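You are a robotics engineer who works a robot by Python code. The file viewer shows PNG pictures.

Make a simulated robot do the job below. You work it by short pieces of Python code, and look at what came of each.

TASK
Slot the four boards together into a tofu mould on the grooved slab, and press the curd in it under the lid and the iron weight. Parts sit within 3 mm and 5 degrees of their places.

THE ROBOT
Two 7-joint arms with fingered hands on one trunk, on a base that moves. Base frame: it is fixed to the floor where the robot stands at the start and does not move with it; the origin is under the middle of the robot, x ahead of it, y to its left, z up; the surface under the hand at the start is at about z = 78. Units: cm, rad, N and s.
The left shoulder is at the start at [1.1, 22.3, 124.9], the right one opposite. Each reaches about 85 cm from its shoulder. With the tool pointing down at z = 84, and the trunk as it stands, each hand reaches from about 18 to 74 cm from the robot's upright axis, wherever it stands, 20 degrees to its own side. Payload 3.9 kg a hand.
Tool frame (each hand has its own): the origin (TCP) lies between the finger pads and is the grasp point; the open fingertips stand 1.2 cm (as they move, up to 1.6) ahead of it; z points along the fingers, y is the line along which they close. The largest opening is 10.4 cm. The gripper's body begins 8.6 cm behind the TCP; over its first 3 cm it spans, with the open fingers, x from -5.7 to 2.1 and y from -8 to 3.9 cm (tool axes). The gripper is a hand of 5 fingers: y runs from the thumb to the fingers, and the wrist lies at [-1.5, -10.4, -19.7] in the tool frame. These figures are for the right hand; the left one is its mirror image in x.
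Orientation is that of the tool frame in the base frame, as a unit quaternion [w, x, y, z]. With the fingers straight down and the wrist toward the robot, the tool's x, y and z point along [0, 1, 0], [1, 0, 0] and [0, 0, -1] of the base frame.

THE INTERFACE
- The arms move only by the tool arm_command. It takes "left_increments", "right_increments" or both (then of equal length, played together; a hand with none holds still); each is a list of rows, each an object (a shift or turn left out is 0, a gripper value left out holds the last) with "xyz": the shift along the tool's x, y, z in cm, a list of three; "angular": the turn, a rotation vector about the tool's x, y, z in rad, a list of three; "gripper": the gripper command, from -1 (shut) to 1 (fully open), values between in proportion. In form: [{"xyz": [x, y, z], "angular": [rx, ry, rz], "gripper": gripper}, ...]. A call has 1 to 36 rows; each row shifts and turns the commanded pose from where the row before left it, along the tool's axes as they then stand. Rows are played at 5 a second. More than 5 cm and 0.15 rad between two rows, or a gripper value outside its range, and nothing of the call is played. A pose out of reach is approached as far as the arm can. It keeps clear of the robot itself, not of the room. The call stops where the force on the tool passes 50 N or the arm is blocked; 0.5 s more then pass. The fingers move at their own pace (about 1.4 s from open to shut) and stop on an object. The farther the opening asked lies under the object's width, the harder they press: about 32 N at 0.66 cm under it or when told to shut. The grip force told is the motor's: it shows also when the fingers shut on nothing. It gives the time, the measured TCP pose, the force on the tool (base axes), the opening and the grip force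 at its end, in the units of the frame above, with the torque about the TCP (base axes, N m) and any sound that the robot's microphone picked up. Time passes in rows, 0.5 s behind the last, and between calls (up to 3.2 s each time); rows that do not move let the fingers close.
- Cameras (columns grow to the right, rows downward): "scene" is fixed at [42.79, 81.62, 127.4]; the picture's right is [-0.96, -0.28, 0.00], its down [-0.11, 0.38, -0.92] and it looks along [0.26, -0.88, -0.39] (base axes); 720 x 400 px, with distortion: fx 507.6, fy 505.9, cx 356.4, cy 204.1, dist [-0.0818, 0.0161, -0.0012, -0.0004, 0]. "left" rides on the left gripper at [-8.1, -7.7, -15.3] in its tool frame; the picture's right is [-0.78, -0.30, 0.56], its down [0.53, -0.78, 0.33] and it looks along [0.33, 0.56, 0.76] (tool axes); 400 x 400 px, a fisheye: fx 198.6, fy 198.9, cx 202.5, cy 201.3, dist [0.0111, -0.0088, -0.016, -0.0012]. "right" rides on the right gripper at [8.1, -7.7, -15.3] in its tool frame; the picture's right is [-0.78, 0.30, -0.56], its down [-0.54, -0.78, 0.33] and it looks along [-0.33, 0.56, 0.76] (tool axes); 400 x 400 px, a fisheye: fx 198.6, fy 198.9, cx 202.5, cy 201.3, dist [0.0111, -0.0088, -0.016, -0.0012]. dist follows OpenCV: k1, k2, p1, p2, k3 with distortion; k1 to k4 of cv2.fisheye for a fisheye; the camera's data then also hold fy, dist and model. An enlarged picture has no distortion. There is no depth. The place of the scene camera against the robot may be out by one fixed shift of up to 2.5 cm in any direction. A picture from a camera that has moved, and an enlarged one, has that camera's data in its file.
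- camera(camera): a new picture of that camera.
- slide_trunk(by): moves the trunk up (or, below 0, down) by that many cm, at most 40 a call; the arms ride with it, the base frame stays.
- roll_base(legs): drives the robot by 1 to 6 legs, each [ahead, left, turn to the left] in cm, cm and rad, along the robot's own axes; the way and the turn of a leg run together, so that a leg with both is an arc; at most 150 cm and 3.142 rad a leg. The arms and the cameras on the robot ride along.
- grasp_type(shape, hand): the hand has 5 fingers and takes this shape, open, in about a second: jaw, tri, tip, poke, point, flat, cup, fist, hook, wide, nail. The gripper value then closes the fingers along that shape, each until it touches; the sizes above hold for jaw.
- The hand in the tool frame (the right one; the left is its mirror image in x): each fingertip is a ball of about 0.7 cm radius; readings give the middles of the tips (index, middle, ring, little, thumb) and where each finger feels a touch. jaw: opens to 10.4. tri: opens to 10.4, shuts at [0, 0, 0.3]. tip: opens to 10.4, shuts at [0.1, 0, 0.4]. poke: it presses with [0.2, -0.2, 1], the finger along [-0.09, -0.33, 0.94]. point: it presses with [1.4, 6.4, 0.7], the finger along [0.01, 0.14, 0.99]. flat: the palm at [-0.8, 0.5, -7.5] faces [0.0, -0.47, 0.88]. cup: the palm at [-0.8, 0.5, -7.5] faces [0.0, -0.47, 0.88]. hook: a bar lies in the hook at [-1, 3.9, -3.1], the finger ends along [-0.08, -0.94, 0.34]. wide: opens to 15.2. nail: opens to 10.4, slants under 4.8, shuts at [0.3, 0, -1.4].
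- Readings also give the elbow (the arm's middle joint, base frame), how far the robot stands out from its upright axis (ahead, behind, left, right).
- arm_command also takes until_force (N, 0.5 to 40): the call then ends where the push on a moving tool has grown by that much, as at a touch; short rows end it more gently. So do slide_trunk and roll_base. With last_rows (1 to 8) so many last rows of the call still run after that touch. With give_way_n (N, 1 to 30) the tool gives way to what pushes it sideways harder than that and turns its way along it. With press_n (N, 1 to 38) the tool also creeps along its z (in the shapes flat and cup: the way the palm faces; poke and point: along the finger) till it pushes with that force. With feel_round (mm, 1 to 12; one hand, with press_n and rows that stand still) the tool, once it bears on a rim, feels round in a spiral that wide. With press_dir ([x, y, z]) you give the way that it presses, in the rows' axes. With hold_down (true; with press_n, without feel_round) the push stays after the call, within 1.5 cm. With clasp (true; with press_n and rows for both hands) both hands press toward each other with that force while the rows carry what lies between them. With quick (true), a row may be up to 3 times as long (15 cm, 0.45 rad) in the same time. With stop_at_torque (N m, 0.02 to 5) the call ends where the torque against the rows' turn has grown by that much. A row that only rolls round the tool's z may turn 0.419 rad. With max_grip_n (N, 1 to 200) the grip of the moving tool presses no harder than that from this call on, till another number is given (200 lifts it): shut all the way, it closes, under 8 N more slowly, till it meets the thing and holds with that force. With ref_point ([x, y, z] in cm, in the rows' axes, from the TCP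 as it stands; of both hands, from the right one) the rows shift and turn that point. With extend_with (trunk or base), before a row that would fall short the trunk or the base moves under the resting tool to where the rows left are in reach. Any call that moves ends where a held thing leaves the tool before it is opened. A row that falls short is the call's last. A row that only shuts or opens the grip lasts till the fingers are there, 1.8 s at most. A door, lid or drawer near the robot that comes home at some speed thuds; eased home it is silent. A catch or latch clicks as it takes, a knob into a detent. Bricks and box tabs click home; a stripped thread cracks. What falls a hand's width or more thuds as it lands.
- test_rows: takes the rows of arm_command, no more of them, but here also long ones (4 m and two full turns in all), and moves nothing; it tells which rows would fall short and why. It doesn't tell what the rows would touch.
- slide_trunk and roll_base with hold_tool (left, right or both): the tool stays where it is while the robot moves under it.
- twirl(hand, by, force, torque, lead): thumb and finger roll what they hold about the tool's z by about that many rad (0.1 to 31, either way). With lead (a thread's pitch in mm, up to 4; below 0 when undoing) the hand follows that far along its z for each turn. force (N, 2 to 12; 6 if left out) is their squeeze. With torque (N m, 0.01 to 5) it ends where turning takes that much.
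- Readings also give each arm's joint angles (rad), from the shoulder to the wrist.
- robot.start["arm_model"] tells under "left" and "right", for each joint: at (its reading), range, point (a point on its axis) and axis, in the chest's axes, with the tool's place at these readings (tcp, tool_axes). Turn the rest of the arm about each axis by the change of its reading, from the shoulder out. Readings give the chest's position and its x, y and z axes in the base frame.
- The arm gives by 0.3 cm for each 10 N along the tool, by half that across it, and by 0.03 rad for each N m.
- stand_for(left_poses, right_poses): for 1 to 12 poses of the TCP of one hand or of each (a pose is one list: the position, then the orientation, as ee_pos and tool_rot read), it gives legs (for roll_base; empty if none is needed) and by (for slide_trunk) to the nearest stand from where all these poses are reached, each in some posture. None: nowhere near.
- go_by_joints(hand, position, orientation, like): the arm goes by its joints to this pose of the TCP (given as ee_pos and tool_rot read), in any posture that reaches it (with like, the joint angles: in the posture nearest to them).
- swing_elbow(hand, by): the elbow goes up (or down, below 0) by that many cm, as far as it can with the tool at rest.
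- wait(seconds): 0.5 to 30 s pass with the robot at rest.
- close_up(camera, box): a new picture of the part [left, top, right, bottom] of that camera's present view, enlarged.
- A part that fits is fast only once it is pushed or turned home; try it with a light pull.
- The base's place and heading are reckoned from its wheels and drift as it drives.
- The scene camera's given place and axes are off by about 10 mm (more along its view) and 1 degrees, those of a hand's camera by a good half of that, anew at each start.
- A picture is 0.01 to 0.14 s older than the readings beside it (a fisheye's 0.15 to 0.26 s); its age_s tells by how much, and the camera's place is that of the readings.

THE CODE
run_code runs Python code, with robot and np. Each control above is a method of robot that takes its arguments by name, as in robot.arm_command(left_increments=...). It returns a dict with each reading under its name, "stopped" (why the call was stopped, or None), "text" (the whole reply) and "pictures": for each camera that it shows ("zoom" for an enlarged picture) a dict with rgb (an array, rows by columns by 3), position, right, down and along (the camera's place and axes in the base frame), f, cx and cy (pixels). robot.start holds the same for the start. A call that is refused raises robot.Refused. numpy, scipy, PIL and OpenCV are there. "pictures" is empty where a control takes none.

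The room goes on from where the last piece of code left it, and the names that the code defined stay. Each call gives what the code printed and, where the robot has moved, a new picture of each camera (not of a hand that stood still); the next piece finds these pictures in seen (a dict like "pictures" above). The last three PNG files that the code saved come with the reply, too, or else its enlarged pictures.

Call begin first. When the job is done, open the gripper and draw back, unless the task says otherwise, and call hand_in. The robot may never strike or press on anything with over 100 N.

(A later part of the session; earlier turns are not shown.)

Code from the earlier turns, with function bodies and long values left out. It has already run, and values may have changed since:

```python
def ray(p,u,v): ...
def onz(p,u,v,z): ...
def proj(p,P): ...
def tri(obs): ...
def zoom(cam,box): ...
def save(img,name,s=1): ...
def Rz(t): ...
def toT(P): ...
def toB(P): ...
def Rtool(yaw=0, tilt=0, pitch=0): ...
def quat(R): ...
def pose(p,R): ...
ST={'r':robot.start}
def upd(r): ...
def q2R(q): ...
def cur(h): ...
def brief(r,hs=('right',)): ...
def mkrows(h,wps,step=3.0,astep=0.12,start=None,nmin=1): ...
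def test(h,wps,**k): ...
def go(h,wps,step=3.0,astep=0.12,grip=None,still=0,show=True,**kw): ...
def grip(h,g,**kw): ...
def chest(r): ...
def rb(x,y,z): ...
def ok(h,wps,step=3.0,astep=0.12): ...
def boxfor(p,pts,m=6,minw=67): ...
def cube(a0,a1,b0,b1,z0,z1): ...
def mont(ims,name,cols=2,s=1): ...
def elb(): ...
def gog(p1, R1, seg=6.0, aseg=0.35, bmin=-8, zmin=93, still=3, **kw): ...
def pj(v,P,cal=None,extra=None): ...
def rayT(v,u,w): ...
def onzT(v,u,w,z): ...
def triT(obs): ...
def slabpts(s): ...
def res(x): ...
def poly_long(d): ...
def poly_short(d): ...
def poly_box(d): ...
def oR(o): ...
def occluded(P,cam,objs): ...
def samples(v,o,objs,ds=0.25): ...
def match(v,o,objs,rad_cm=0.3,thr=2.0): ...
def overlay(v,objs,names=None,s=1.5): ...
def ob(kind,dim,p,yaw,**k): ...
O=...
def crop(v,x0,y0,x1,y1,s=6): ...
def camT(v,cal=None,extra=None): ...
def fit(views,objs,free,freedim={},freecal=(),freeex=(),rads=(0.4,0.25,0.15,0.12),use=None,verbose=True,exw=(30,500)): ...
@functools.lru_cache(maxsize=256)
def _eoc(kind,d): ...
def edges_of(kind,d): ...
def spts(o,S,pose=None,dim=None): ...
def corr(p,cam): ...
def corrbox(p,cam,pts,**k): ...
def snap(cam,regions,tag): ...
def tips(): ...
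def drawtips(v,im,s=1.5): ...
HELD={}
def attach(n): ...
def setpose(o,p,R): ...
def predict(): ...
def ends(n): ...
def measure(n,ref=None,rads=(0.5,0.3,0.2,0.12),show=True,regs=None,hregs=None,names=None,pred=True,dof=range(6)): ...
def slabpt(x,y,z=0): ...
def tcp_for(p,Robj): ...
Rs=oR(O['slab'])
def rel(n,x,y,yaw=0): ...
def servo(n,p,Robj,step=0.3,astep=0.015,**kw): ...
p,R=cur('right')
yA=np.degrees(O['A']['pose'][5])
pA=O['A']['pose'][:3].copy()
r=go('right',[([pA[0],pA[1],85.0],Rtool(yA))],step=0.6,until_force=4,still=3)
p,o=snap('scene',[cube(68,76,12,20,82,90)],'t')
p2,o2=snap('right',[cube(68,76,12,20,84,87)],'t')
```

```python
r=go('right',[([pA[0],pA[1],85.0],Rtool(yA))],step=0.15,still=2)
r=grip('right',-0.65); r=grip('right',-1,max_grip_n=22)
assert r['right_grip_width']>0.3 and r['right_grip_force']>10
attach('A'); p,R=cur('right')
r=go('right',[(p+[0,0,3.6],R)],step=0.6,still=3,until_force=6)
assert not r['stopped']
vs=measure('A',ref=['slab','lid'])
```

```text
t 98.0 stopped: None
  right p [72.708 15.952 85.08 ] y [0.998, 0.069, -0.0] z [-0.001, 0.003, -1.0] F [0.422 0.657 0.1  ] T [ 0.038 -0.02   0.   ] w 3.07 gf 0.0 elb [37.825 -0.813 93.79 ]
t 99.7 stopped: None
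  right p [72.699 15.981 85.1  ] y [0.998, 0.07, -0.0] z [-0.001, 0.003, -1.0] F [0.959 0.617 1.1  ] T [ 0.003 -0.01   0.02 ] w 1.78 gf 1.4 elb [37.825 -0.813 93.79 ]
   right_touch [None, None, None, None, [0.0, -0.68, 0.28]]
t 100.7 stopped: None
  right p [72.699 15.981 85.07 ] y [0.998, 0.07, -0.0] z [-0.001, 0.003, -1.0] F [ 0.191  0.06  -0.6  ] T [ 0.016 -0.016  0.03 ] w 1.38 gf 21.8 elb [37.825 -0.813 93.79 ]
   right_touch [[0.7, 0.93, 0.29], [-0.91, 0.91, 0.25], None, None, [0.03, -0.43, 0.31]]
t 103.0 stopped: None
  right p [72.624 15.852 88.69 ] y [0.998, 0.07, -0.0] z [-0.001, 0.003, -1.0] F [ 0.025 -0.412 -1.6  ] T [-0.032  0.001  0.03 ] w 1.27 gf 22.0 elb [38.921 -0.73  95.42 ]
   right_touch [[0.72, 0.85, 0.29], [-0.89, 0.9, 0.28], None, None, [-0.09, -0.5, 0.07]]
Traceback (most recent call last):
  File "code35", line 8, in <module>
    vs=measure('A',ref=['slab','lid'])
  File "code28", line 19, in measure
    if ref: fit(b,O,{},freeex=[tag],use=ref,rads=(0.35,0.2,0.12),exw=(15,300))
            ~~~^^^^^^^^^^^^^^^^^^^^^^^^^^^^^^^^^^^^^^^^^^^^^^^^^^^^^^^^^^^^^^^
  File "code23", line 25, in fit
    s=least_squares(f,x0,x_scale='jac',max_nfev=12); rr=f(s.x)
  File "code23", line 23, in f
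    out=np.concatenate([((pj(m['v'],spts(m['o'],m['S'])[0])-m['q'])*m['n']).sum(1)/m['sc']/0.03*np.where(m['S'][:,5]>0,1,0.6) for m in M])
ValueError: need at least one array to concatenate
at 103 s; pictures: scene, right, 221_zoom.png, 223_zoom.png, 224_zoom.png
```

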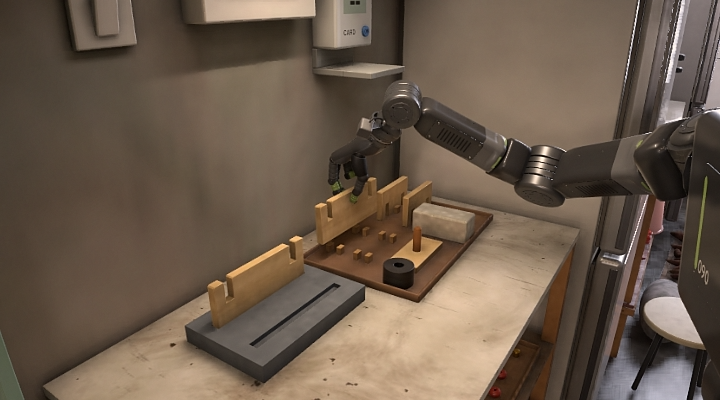

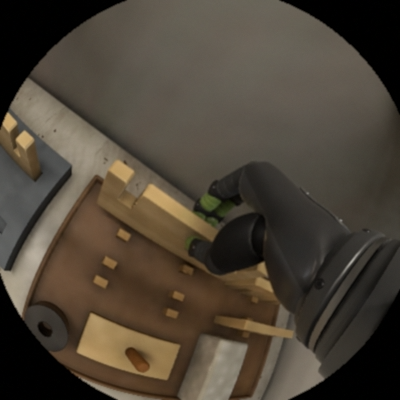

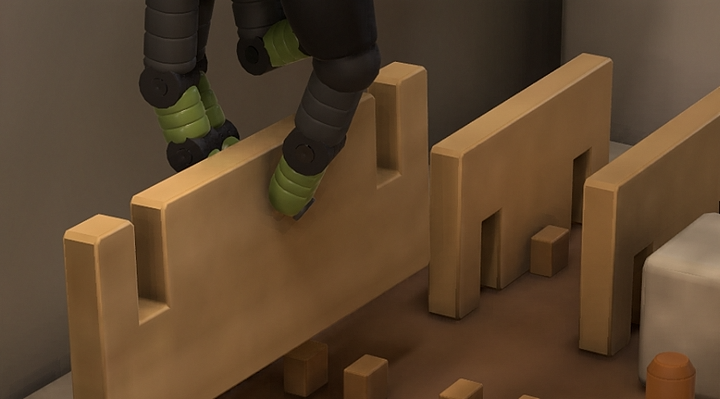

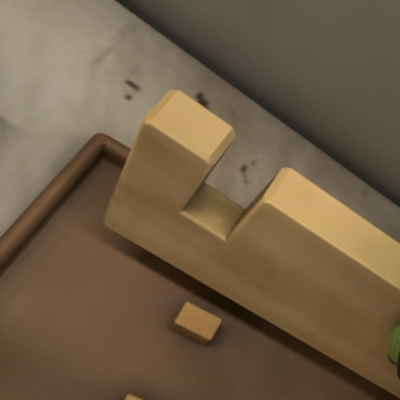

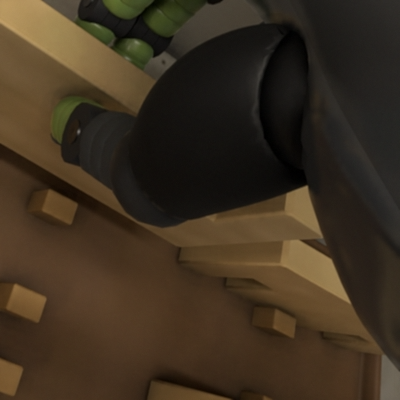

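```python
vs=measure('A',show=False)
p,R=cur('right')
gog([63.0,18,88.7],R,step=1.5)
pt,Rt=tcp_for(slabpt(-3.905,0,1.0),Rs)
gog([62.3,30,88.7],R,step=1.5); gog(pt,Rt,step=1.5)
vs=measure('A',ref=['slab','B']); rel('A',-3.905,0)
```

```text
n 771 median |res| mm 0.08
  A [72.593 15.933 82.34 ] rot deg [0.31 1.83 1.99]
  per view [('s', 263, 0.09), ('s', 268, 0.1), ('r', 146, 0.13), ('r', 88, 0.07)]
  in hand [ 0.065 -0.024  6.351] [-179.85   -1.81   92.03]
t 105.6 stopped: None
  right p [62.902 17.988 88.44 ] y [0.998, 0.069, -0.0] z [-0.001, 0.003, -1.0] F [-0.502  0.261 -0.5  ] T [0.01  0.003 0.01 ] w 1.27 gf 22.0 elb [35.208 -4.616 93.71 ]
   right_touch [[0.83, 0.9, 0.32], [-0.87, 0.87, 0.29], None, None, [-0.01, -0.5, 0.21]]
t 109.6 stopped: None
  right p [62.188 30.229 88.72 ] y [0.998, 0.07, -0.0] z [-0.001, 0.003, -1.0] F [ 0.472 -0.166 -0.8  ] T [ 0.013 -0.007 -0.02 ] w 1.22 gf 21.6 elb [40.286  3.821 94.15 ]
   right_touch [[0.86, 0.89, 0.27], [-1.04, 0.93, 0.35], None, None, [-0.11, -0.54, 0.21]]
t 114.3 stopped: None
  right p [61.737 43.896 88.4  ] y [0.998, 0.057, 0.036] z [0.036, 0.007, -0.999] F [ 0.171  0.788 -1.7  ] T [ 0.013 -0.007 -0.03 ] w 1.29 gf 22.3 elb [43.065 15.424 94.38 ]
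   right_touch [[0.66, 0.91, 0.29], [-1.04, 0.72, 0.27], None, None, [0.07, -0.61, 0.2]]
n 374 median |res| mm 0.044
  m10 [-0.059 -0.013 -0.013] [-0.1  -0.05  0.07]
n 769 median |res| mm 0.103
  A [61.924 43.946 82.259] rot deg [-0.9  -1.15  0.93]
  per view [('s', 261, 0.12), ('s', 261, 0.08), ('r', 159, 0.13), ('r', 82, 0.18)]
  in hand [ 0.011 -0.035  6.144] [178.75  -0.93  92.35]
  rel A [ 0.17  -0.148  1.166] [-0.9  -1.15 -0.17]
at 114 s; pictures: scene, right, m10.png
```

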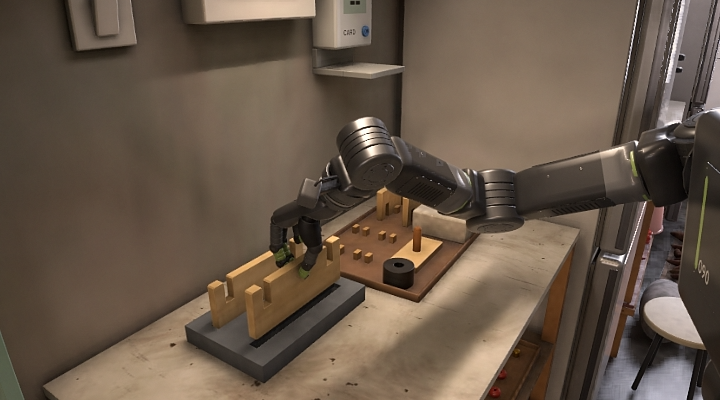

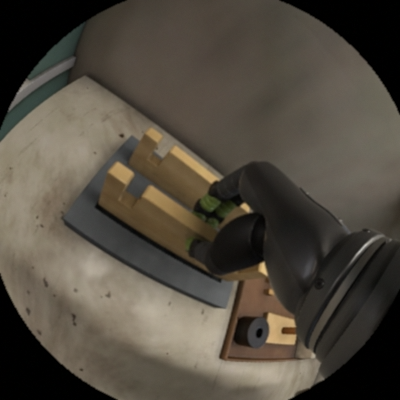

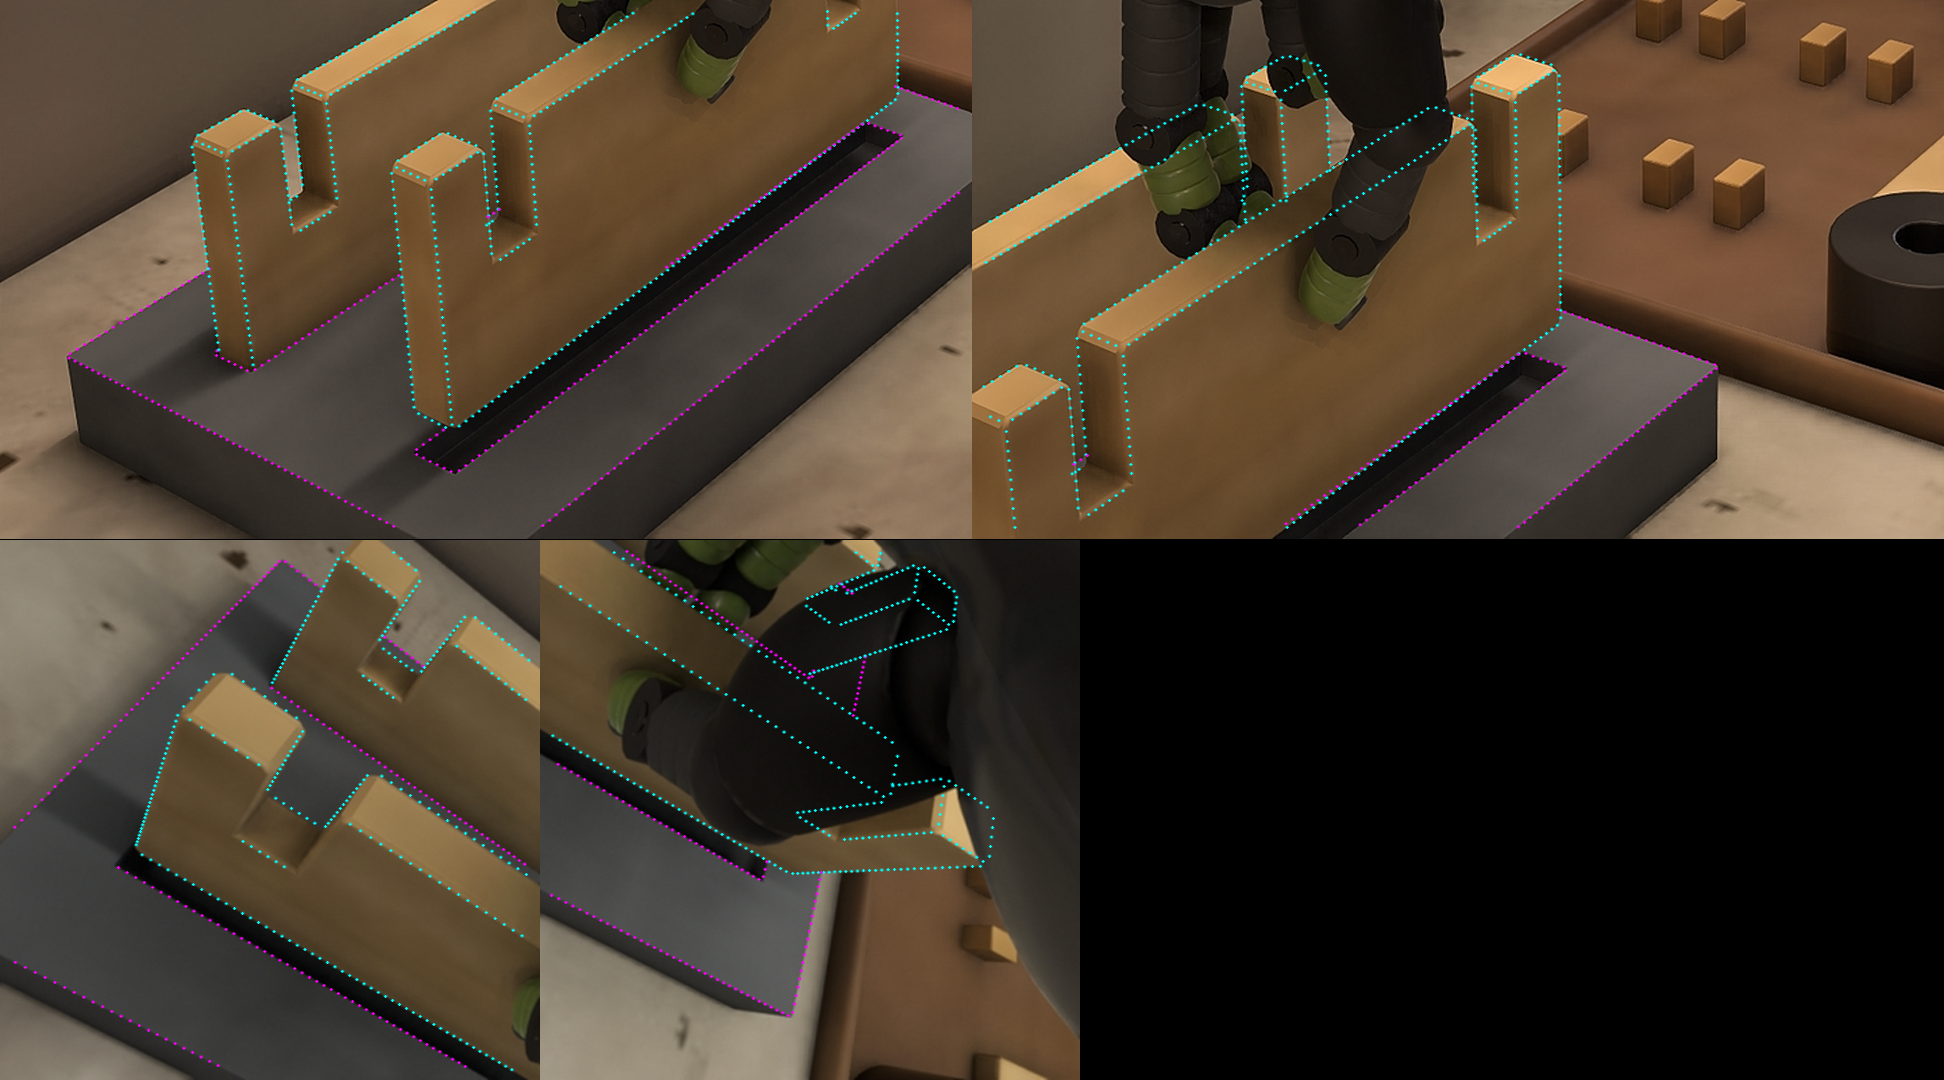

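```python
servo('A',slabpt(-3.905,0,0.5),Rs,until_force=4,step=0.2)
vs=measure('A',ref=['slab','B'],show=False); rel('A',-3.905,0)
servo('A',slabpt(-3.905,0,0.15),Rs,until_force=4,step=0.12)
vs=measure('A',ref=['slab','B']); rel('A',-3.905,0)
```

```text
t 115.9 stopped: None
  right p [61.552 43.953 87.77 ] y [0.998, 0.057, 0.015] z [0.014, 0.017, -1.0] F [ 0.392  0.753 -1.2  ] T [0.019 0.006 0.02 ] w 1.29 gf 21.6 elb [43.084 15.398 93.78 ]
   right_touch [[0.68, 0.88, 0.29], [-1.04, 0.83, 0.27], None, None, [-0.02, -0.55, 0.19]]
n 279 median |res| mm 0.038
  m11 [ 0.013  0.023 -0.067] [-0.01  0.    0.12]
n 745 median |res| mm 0.089
  A [61.64  44.027 81.521] rot deg [-0.37 -0.14  0.93]
  per view [('s', 251, 0.12), ('s', 251, 0.09), ('r', 152, 0.08), ('r', 85, 0.12)]
  in hand [-0.032 -0.002  6.25 ] [178.67  -0.69  92.35]
  rel A [-0.112 -0.062  0.428] [-0.37 -0.14 -0.17]
t 117.3 stopped: None
  right p [61.475 44.097 87.45 ] y [0.998, 0.057, 0.01] z [0.009, 0.023, -1.0] F [ 0.005  0.316 -0.8  ] T [-0.013 -0.025  0.   ] w 1.29 gf 21.4 elb [42.704 15.572 93.81 ]
   right_touch [[0.75, 0.79, 0.36], [-0.97, 0.72, 0.29], None, None, [-0.11, -0.61, 0.26]]
n 258 median |res| mm 0.039
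  m12 [-0.052 -0.021  0.039] [ 0.03 -0.09  0.02]
n 715 median |res| mm 0.127
  A [61.657 44.239 81.116] rot deg [0.24 0.2  1.27]
  per view [('s', 259, 0.17), ('s', 249, 0.18), ('r', 123, 0.06), ('r', 78, 0.13)]
  in hand [-0.012  0.127  6.337] [178.93  -0.73  92.02]
  rel A [-0.091  0.15   0.023] [0.24 0.2  0.17]
at 117 s; pictures: scene, right, m12.png
```

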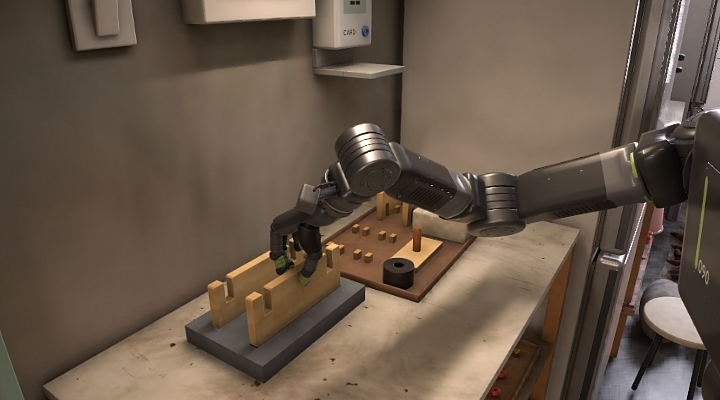

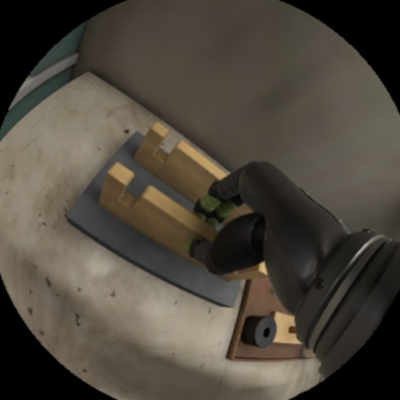

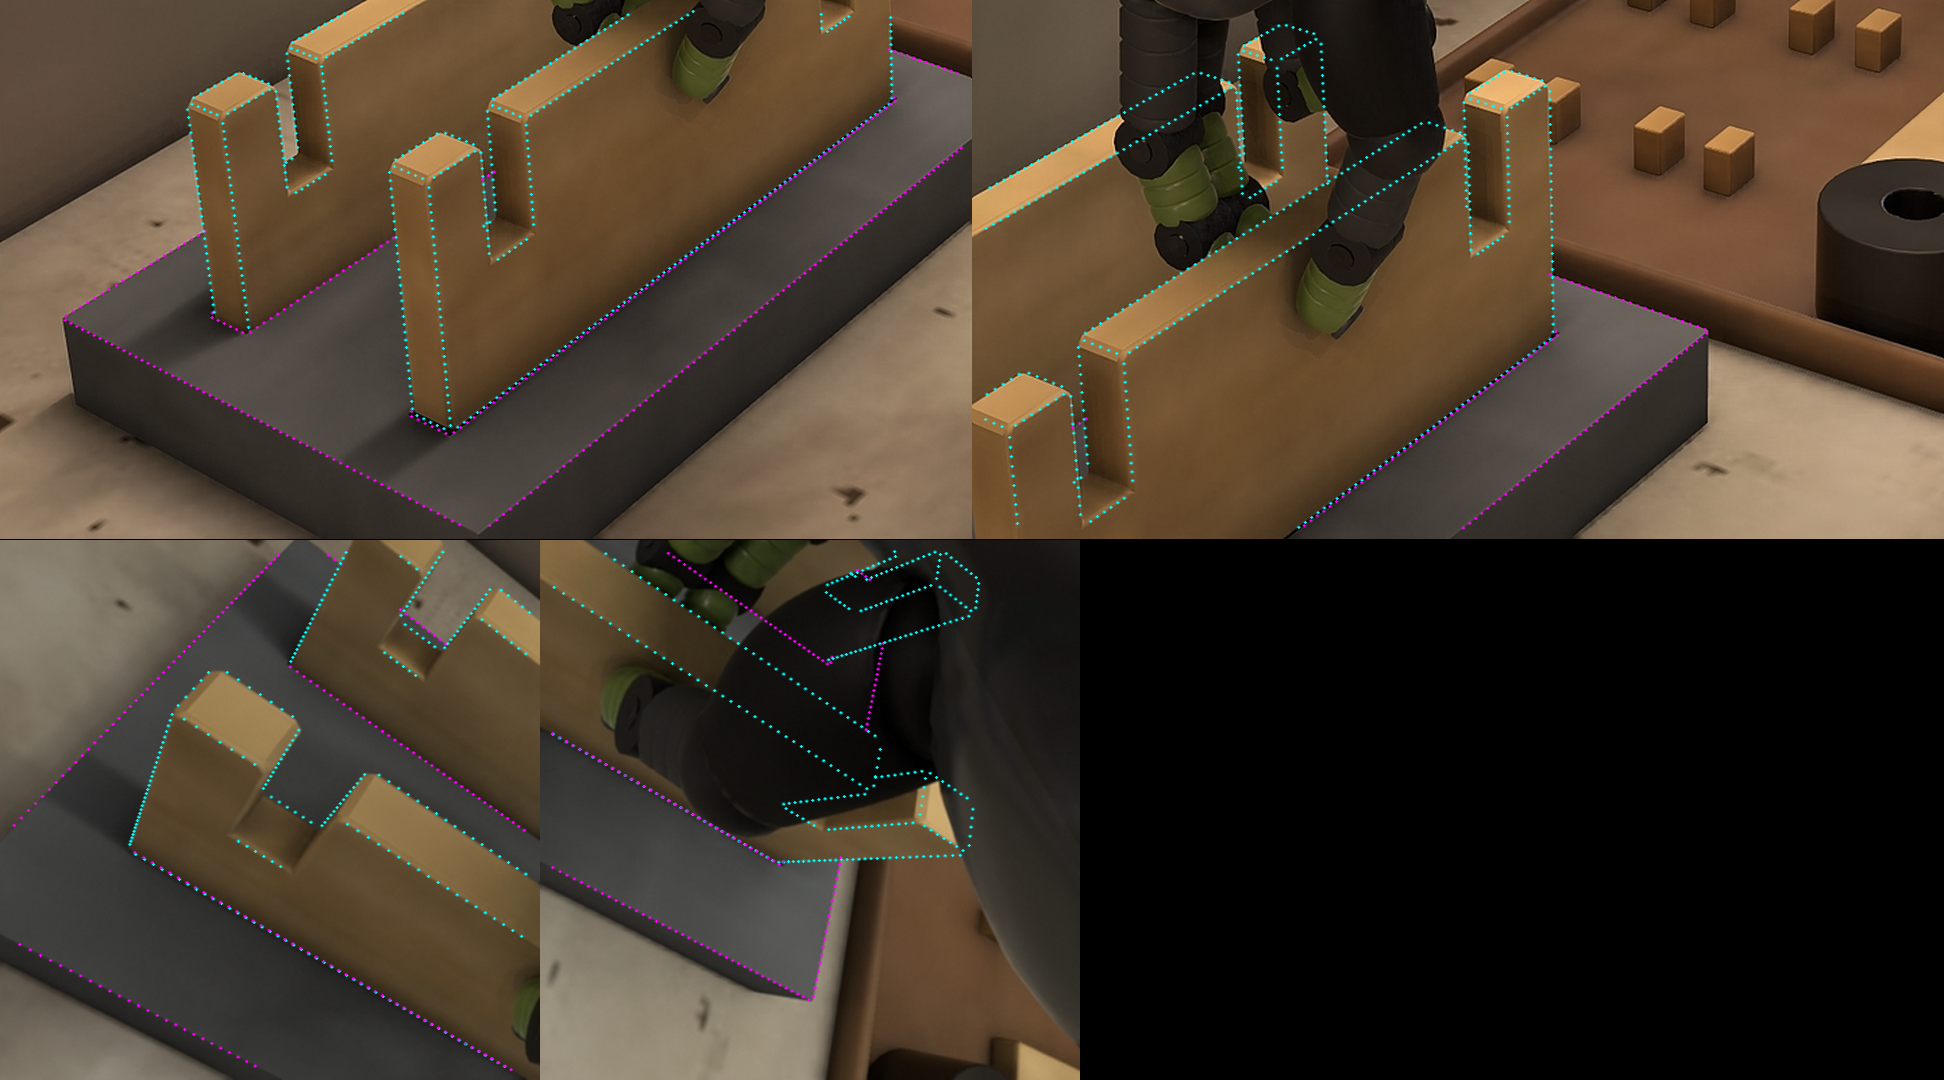

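```python
servo('A',slabpt(-3.905,0.02,0.03),Rs,until_force=4,step=0.06)
r=servo('A',slabpt(-3.905,0.02,-1.0),Rs,until_force=4,step=0.1)
vs=measure('A',ref=['slab','B']); rel('A',-3.905,0)
```

```text
t 119.0 stopped: None
  right p [61.697 43.926 87.48 ] y [0.998, 0.057, 0.01] z [0.009, 0.023, -1.0] F [-0.316  0.005 -1.   ] T [ 0.006 -0.019 -0.03 ] w 1.31 gf 21.9 elb [42.558 14.939 93.85 ]
   right_touch [[0.72, 0.79, 0.3], [-0.71, 0.95, 0.35], None, None, [-0.14, -0.55, 0.19]]
t 120.5 stopped: stopped in row 5 (right hand): the force on the tool changed by as much as was asked; the commanded pose now lies on the row's line, as far along as the tool got
  right p [61.706 43.929 87.42 ] y [0.998, 0.059, 0.012] z [0.01, 0.022, -1.0] F [-0.246  0.447  0.7  ] T [ 0.016 -0.016  0.02 ] w 1.31 gf 21.8 elb [42.448 15.418 93.98 ]
   right_touch [[0.66, 0.89, 0.3], [-0.67, 0.9, 0.28], None, None, [-0.12, -0.6, 0.18]]
n 298 median |res| mm 0.037
  m13 [-0.098  0.1   -0.096] [0.15 0.   0.11]
n 728 median |res| mm 0.073
  A [61.711 44.038 81.092] rot deg [-0.06  0.52  5.34]
  per view [('s', 263, 0.09), ('s', 264, 0.07), ('r', 135, 0.13), ('r', 60, 0.09)]
  in hand [-0.027 -0.063  6.328] [178.73  -1.22  88.05]
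  rel A [-0.041 -0.052 -0.001] [-0.06  0.52  4.23]
at 120 s; pictures: scene, m13.png
```

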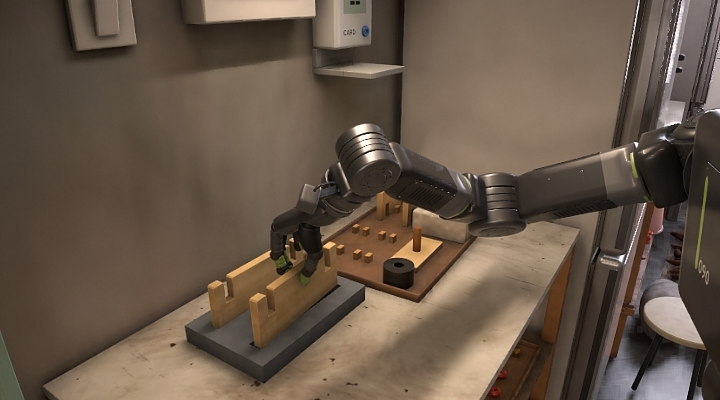

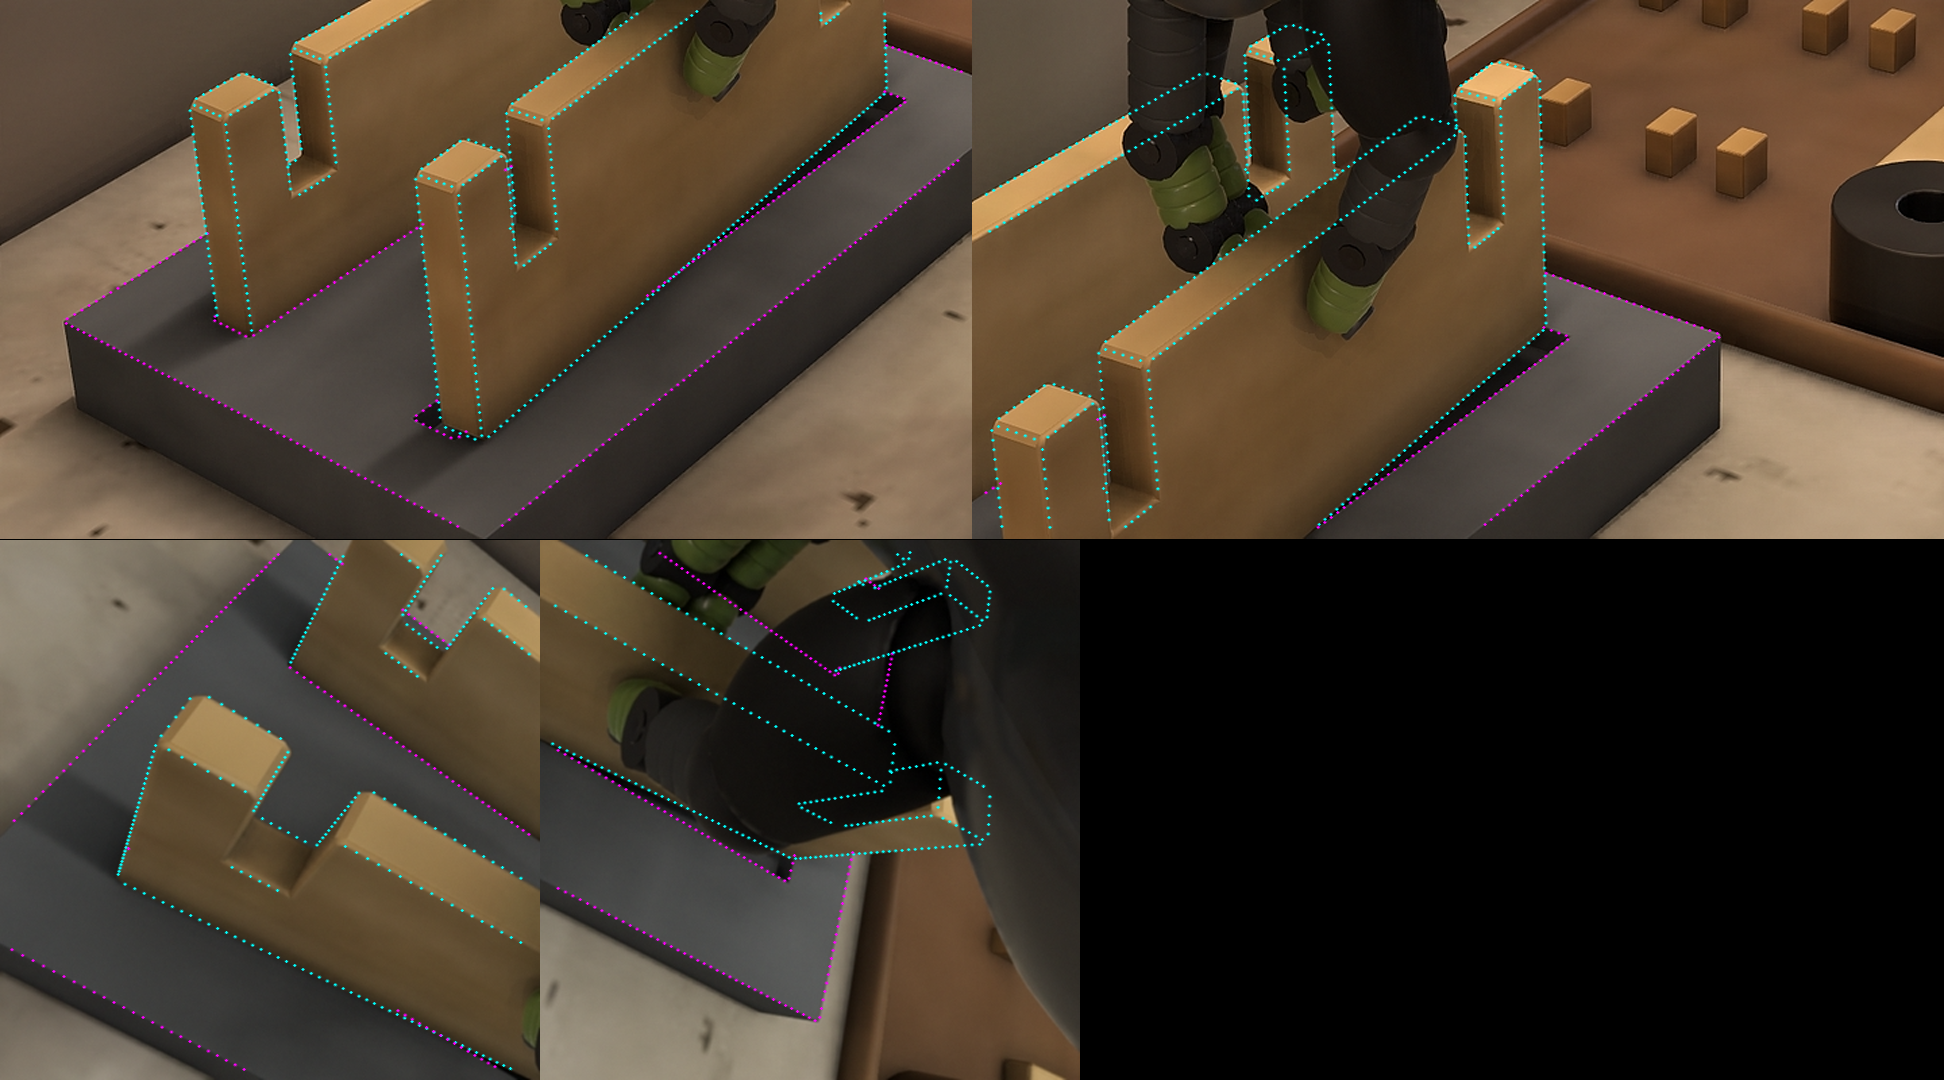

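```python
servo('A',slabpt(-3.905,0.0,0.15),Rs,step=0.06,astep=0.01)
vs=measure('A',ref=['slab','B'],rads=(0.8,0.5,0.3,0.2,0.12)); rel('A',-3.905,0); print(ST['r']['right_fingertips'])
```

```text
t 123.0 stopped: None
  right p [61.727 44.029 87.38 ] y [0.999, -0.016, 0.028] z [0.028, 0.021, -0.999] F [-0.07  -0.442 -0.9  ] T [ 0.051  0.005 -0.03 ] w 1.25 gf 22.1 elb [42.831 15.968 94.15 ]
   right_touch [[0.71, 0.72, 0.23], [-0.82, 0.83, 0.27], None, None, [-0.02, -0.66, 0.16]]
n 314 median |res| mm 0.056
  m14 [-0.091  0.105  0.055] [-0.14  0.26  0.21]
n 659 median |res| mm 0.105
  A [61.895 44.256 81.177] rot deg [ 0.39 -0.7  -1.7 ]
  per view [('s', 204, 0.12), ('s', 256, 0.16), ('r', 123, 0.09), ('r', 70, 0.19)]
  in hand [ 0.094 -0.01   6.208] [179.12  -0.88  90.81]
  rel A [0.147 0.163 0.084] [ 0.39 -0.7  -2.81]
[[0.66, 1.35, 0.3], [-0.74, 1.3, 0.3], [-2.53, -0.47, -6.49], [-3.69, -0.62, -7.1], [0.0, -0.98, 0.26]]
at 123 s; pictures: scene, right, m14.png
```

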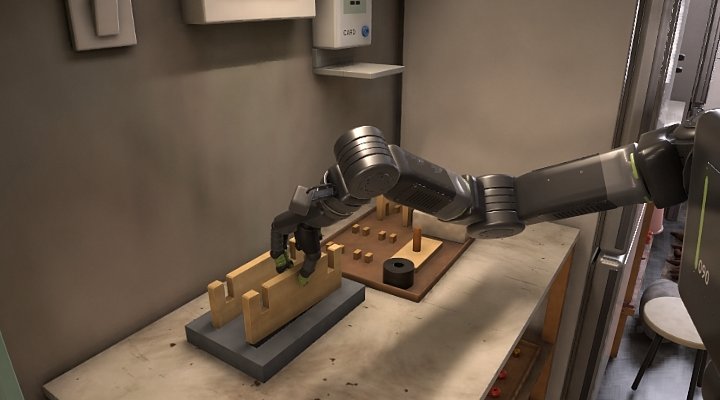

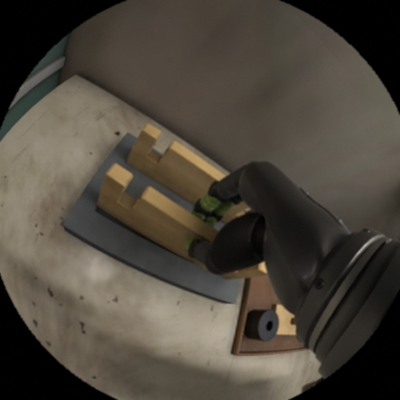

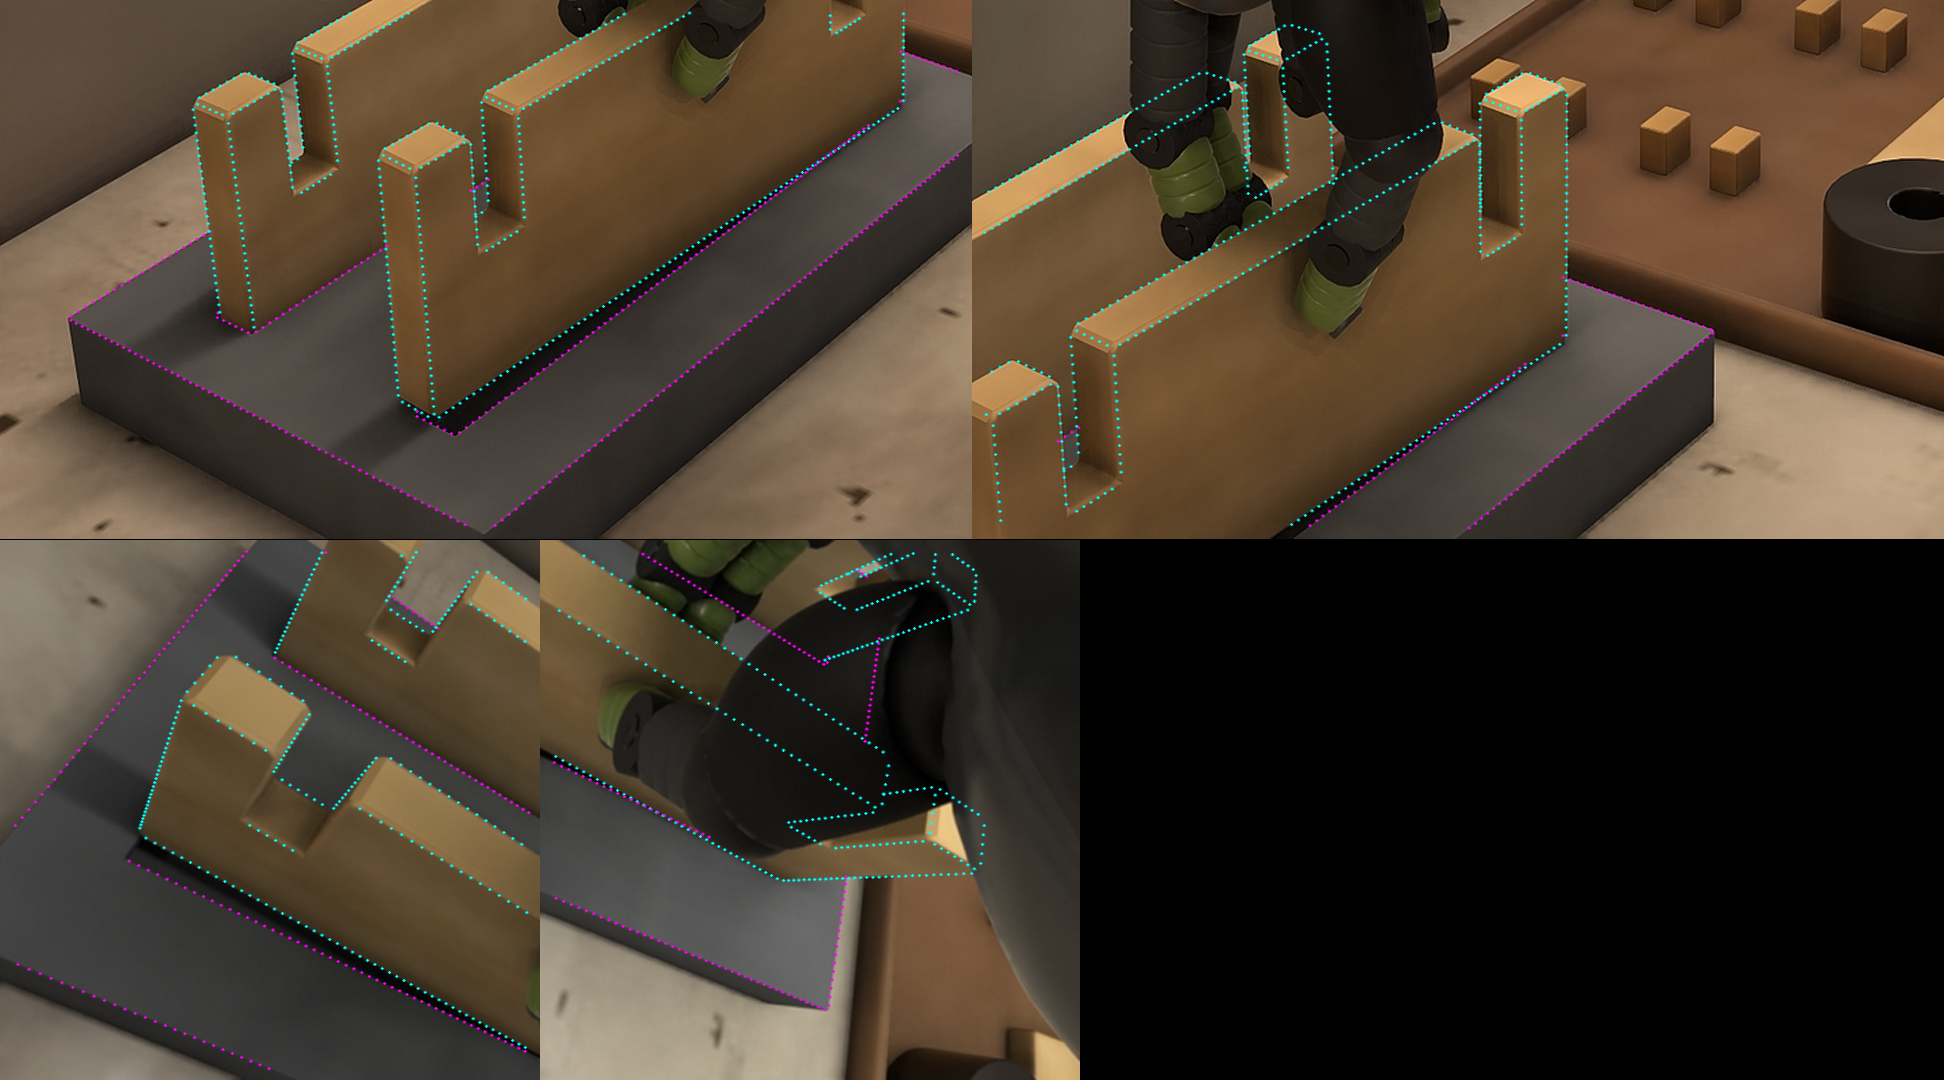

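```python
for it in range(4):
    d,e=rel('A',-3.905,0)
    if d[2]<-0.15: break
    servo('A',slabpt(-3.905,0.0,min(d[2],0.05)-0.12),Rs,step=0.06,astep=0.006,until_force=4)
    vs=measure('A',ref=['slab','B'],rads=(0.8,0.5,0.3,0.2,0.12),show=False)
d,e=rel('A',-3.905,0)
mont([overlay(v,O,['A','slab'],s=1.3) for v in vs[:2]],'m.png',2)
```

```text
rel A [0.147 0.163 0.084] [ 0.39 -0.7  -2.81]
t 125.6 stopped: None
  right p [61.581 44.026 87.37 ] y [0.999, 0.03, 0.017] z [0.016, 0.013, -1.0] F [-0.396  0.924  2.4  ] T [-0.01  -0.003  0.02 ] w 1.2 gf 22.4 elb [42.788 15.703 93.7  ]
   right_touch [[0.75, 0.89, 0.27], [-0.97, 0.84, 0.25], None, None, [-0.02, -0.47, 0.19]]
n 295 median |res| mm 0.035
  m15 [ 0.011  0.036 -0.022] [ 0.02 -0.02 -0.01]
n 731 median |res| mm 0.094
  A [61.689 44.191 81.088] rot deg [ 0.09  0.6  -1.65]
  per view [('s', 260, 0.13), ('s', 241, 0.15), ('r', 159, 0.07), ('r', 65, 0.07)]
  in hand [0.085 0.007 6.284] [179.33  -1.52  93.39]
  rel A [-0.059  0.102 -0.005] [ 0.09  0.6  -2.76]
t 128.3 stopped: None
  right p [61.496 43.831 87.25 ] y [0.997, 0.077, 0.026] z [0.024, 0.015, -1.0] F [-0.326  1.365  2.6  ] T [ 0.019 -0.026 -0.09 ] w 1.21 gf 22.1 elb [42.722 15.148 93.79 ]
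   right_touch [[0.93, 0.88, 0.35], [-0.99, 0.72, 0.34], None, None, [0.15, -0.64, 0.14]]
n 285 median |res| mm 0.034
  m16 [-0.091 -0.014 -0.082] [ 0.04 -0.05  0.03]
n 755 median |res| mm 0.097
  A [61.668 44.092 81.081] rot deg [ 0.06  0.47 -1.4 ]
  per view [('s', 249, 0.13), ('s', 252, 0.13), ('r', 160, 0.09), ('r', 88, 0.14)]
  in hand [0.167 0.034 6.175] [179.18  -1.85  95.84]
  rel A [-0.082  0.003 -0.012] [ 0.06  0.47 -2.5 ]
t 130.7 stopped: None
  right p [61.542 43.751 87.36 ] y [0.992, 0.118, 0.032] z [0.031, 0.011, -0.999] F [ 0.115 -0.698  5.9  ] T [-0.01  -0.003 -0.17 ] w 1.25 gf 22.1 elb [42.627 14.719 93.68 ]
   right_touch [[0.9, 0.86, 0.3], [-0.8, 0.76, 0.33], None, None, [0.01, -0.53, 0.21]]
n 258 median |res| mm 0.032
  m17 [-0.019  0.077  0.027] [-0.05 -0.11  0.  ]
n 724 median |res| mm 0.101
  A [61.588 44.072 81.067] rot deg [0.03 1.08 0.99]
  per view [('s', 269, 0.16), ('s', 252, 0.18), ('r', 124, 0.06), ('r', 73, 0.09)]
  in hand [ 0.268 -0.118  6.294] [179.43  -2.86  95.82]
  rel A [-0.163 -0.015 -0.026] [ 0.03  1.08 -0.11]
t 132.3 stopped: None
  right p [61.565 43.811 87.28 ] y [0.991, 0.122, 0.056] z [0.055, 0.015, -0.998] F [ 0.833 -1.31   6.1  ] T [-0.016  0.016 -0.15 ] w 1.33 gf 21.7 elb [42.582 14.496 93.37 ]
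   right_touch [[0.91, 1.03, 0.3], [-0.78, 0.81, 0.34], None, None, [-0.01, -0.52, 0.14]]
n 224 median |res| mm 0.067
  m18 [-0.043  0.196 -0.075] [ 0.02 -0.03  0.07]
n 750 median |res| mm 0.077
  A [61.609 44.086 81.067] rot deg [-0.04  2.    1.09]
  per view [('s', 246, 0.19), ('s', 253, 0.12), ('r', 158, 0.07), ('r', 87, 0.05)]
  in hand [ 0.218 -0.271  6.209] [179.17  -5.15  95.98]
  rel A [-0.141 -0.002 -0.026] [-0.04  2.   -0.01]
at 132 s; pictures: scene, right, m.png
```

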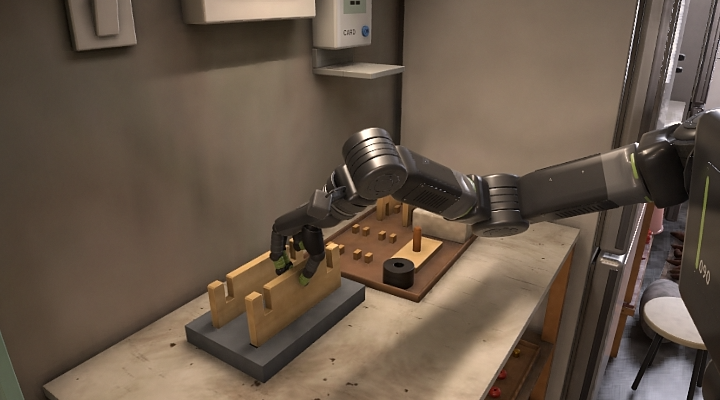

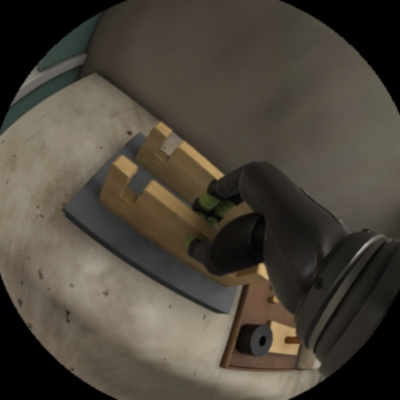

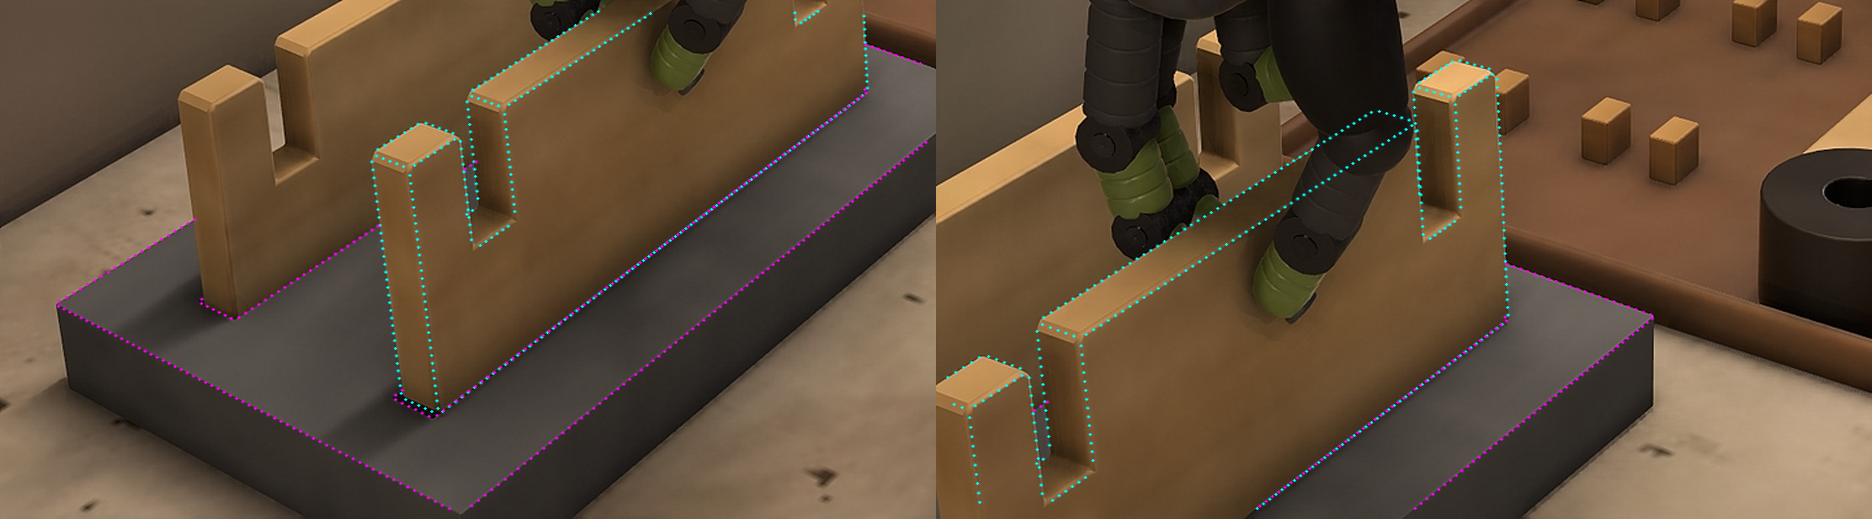

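```python
p,R=cur('right')
r=go('right',[(p,Rtool(3.2,-0.8,-1.2))],step=0.1,astep=0.01,still=4); print(toT(np.array(r['right_mean force'])))
vs=measure('A',ref=['slab','B'],show=False); rel('A',-3.905,0)
```

```text
t 134.9 stopped: None
  right p [61.646 43.888 87.27 ] y [0.998, 0.063, 0.025] z [0.026, -0.015, -1.0] F [2.048 1.485 5.3  ] T [-0.016 -0.016 -0.01 ] w 1.33 gf 22.2 elb [42.526 15.505 93.9  ]
   right_touch [[0.94, 0.91, 0.32], [-0.75, 0.82, 0.37], None, None, [0.04, -0.48, 0.24]]
[0.807 1.366 5.16 ]
n 277 median |res| mm 0.032
  m19 [-0.116  0.077 -0.015] [-0.03  0.01  0.06]
n 632 median |res| mm 0.077
  A [61.588 44.049 81.039] rot deg [-0.04  2.89  1.1 ]
  per view [('s', 174, 0.1), ('s', 213, 0.09), ('r', 153, 0.09), ('r', 86, 0.09)]
  in hand [ 0.269 -0.203  6.224] [-179.13   -4.36   92.44]
  rel A [-0.164 -0.039 -0.054] [-0.04  2.89 -0.  ]
at 135 s; pictures: scene, right, 315_zoom.png, 317_zoom.png, 318_zoom.png
```

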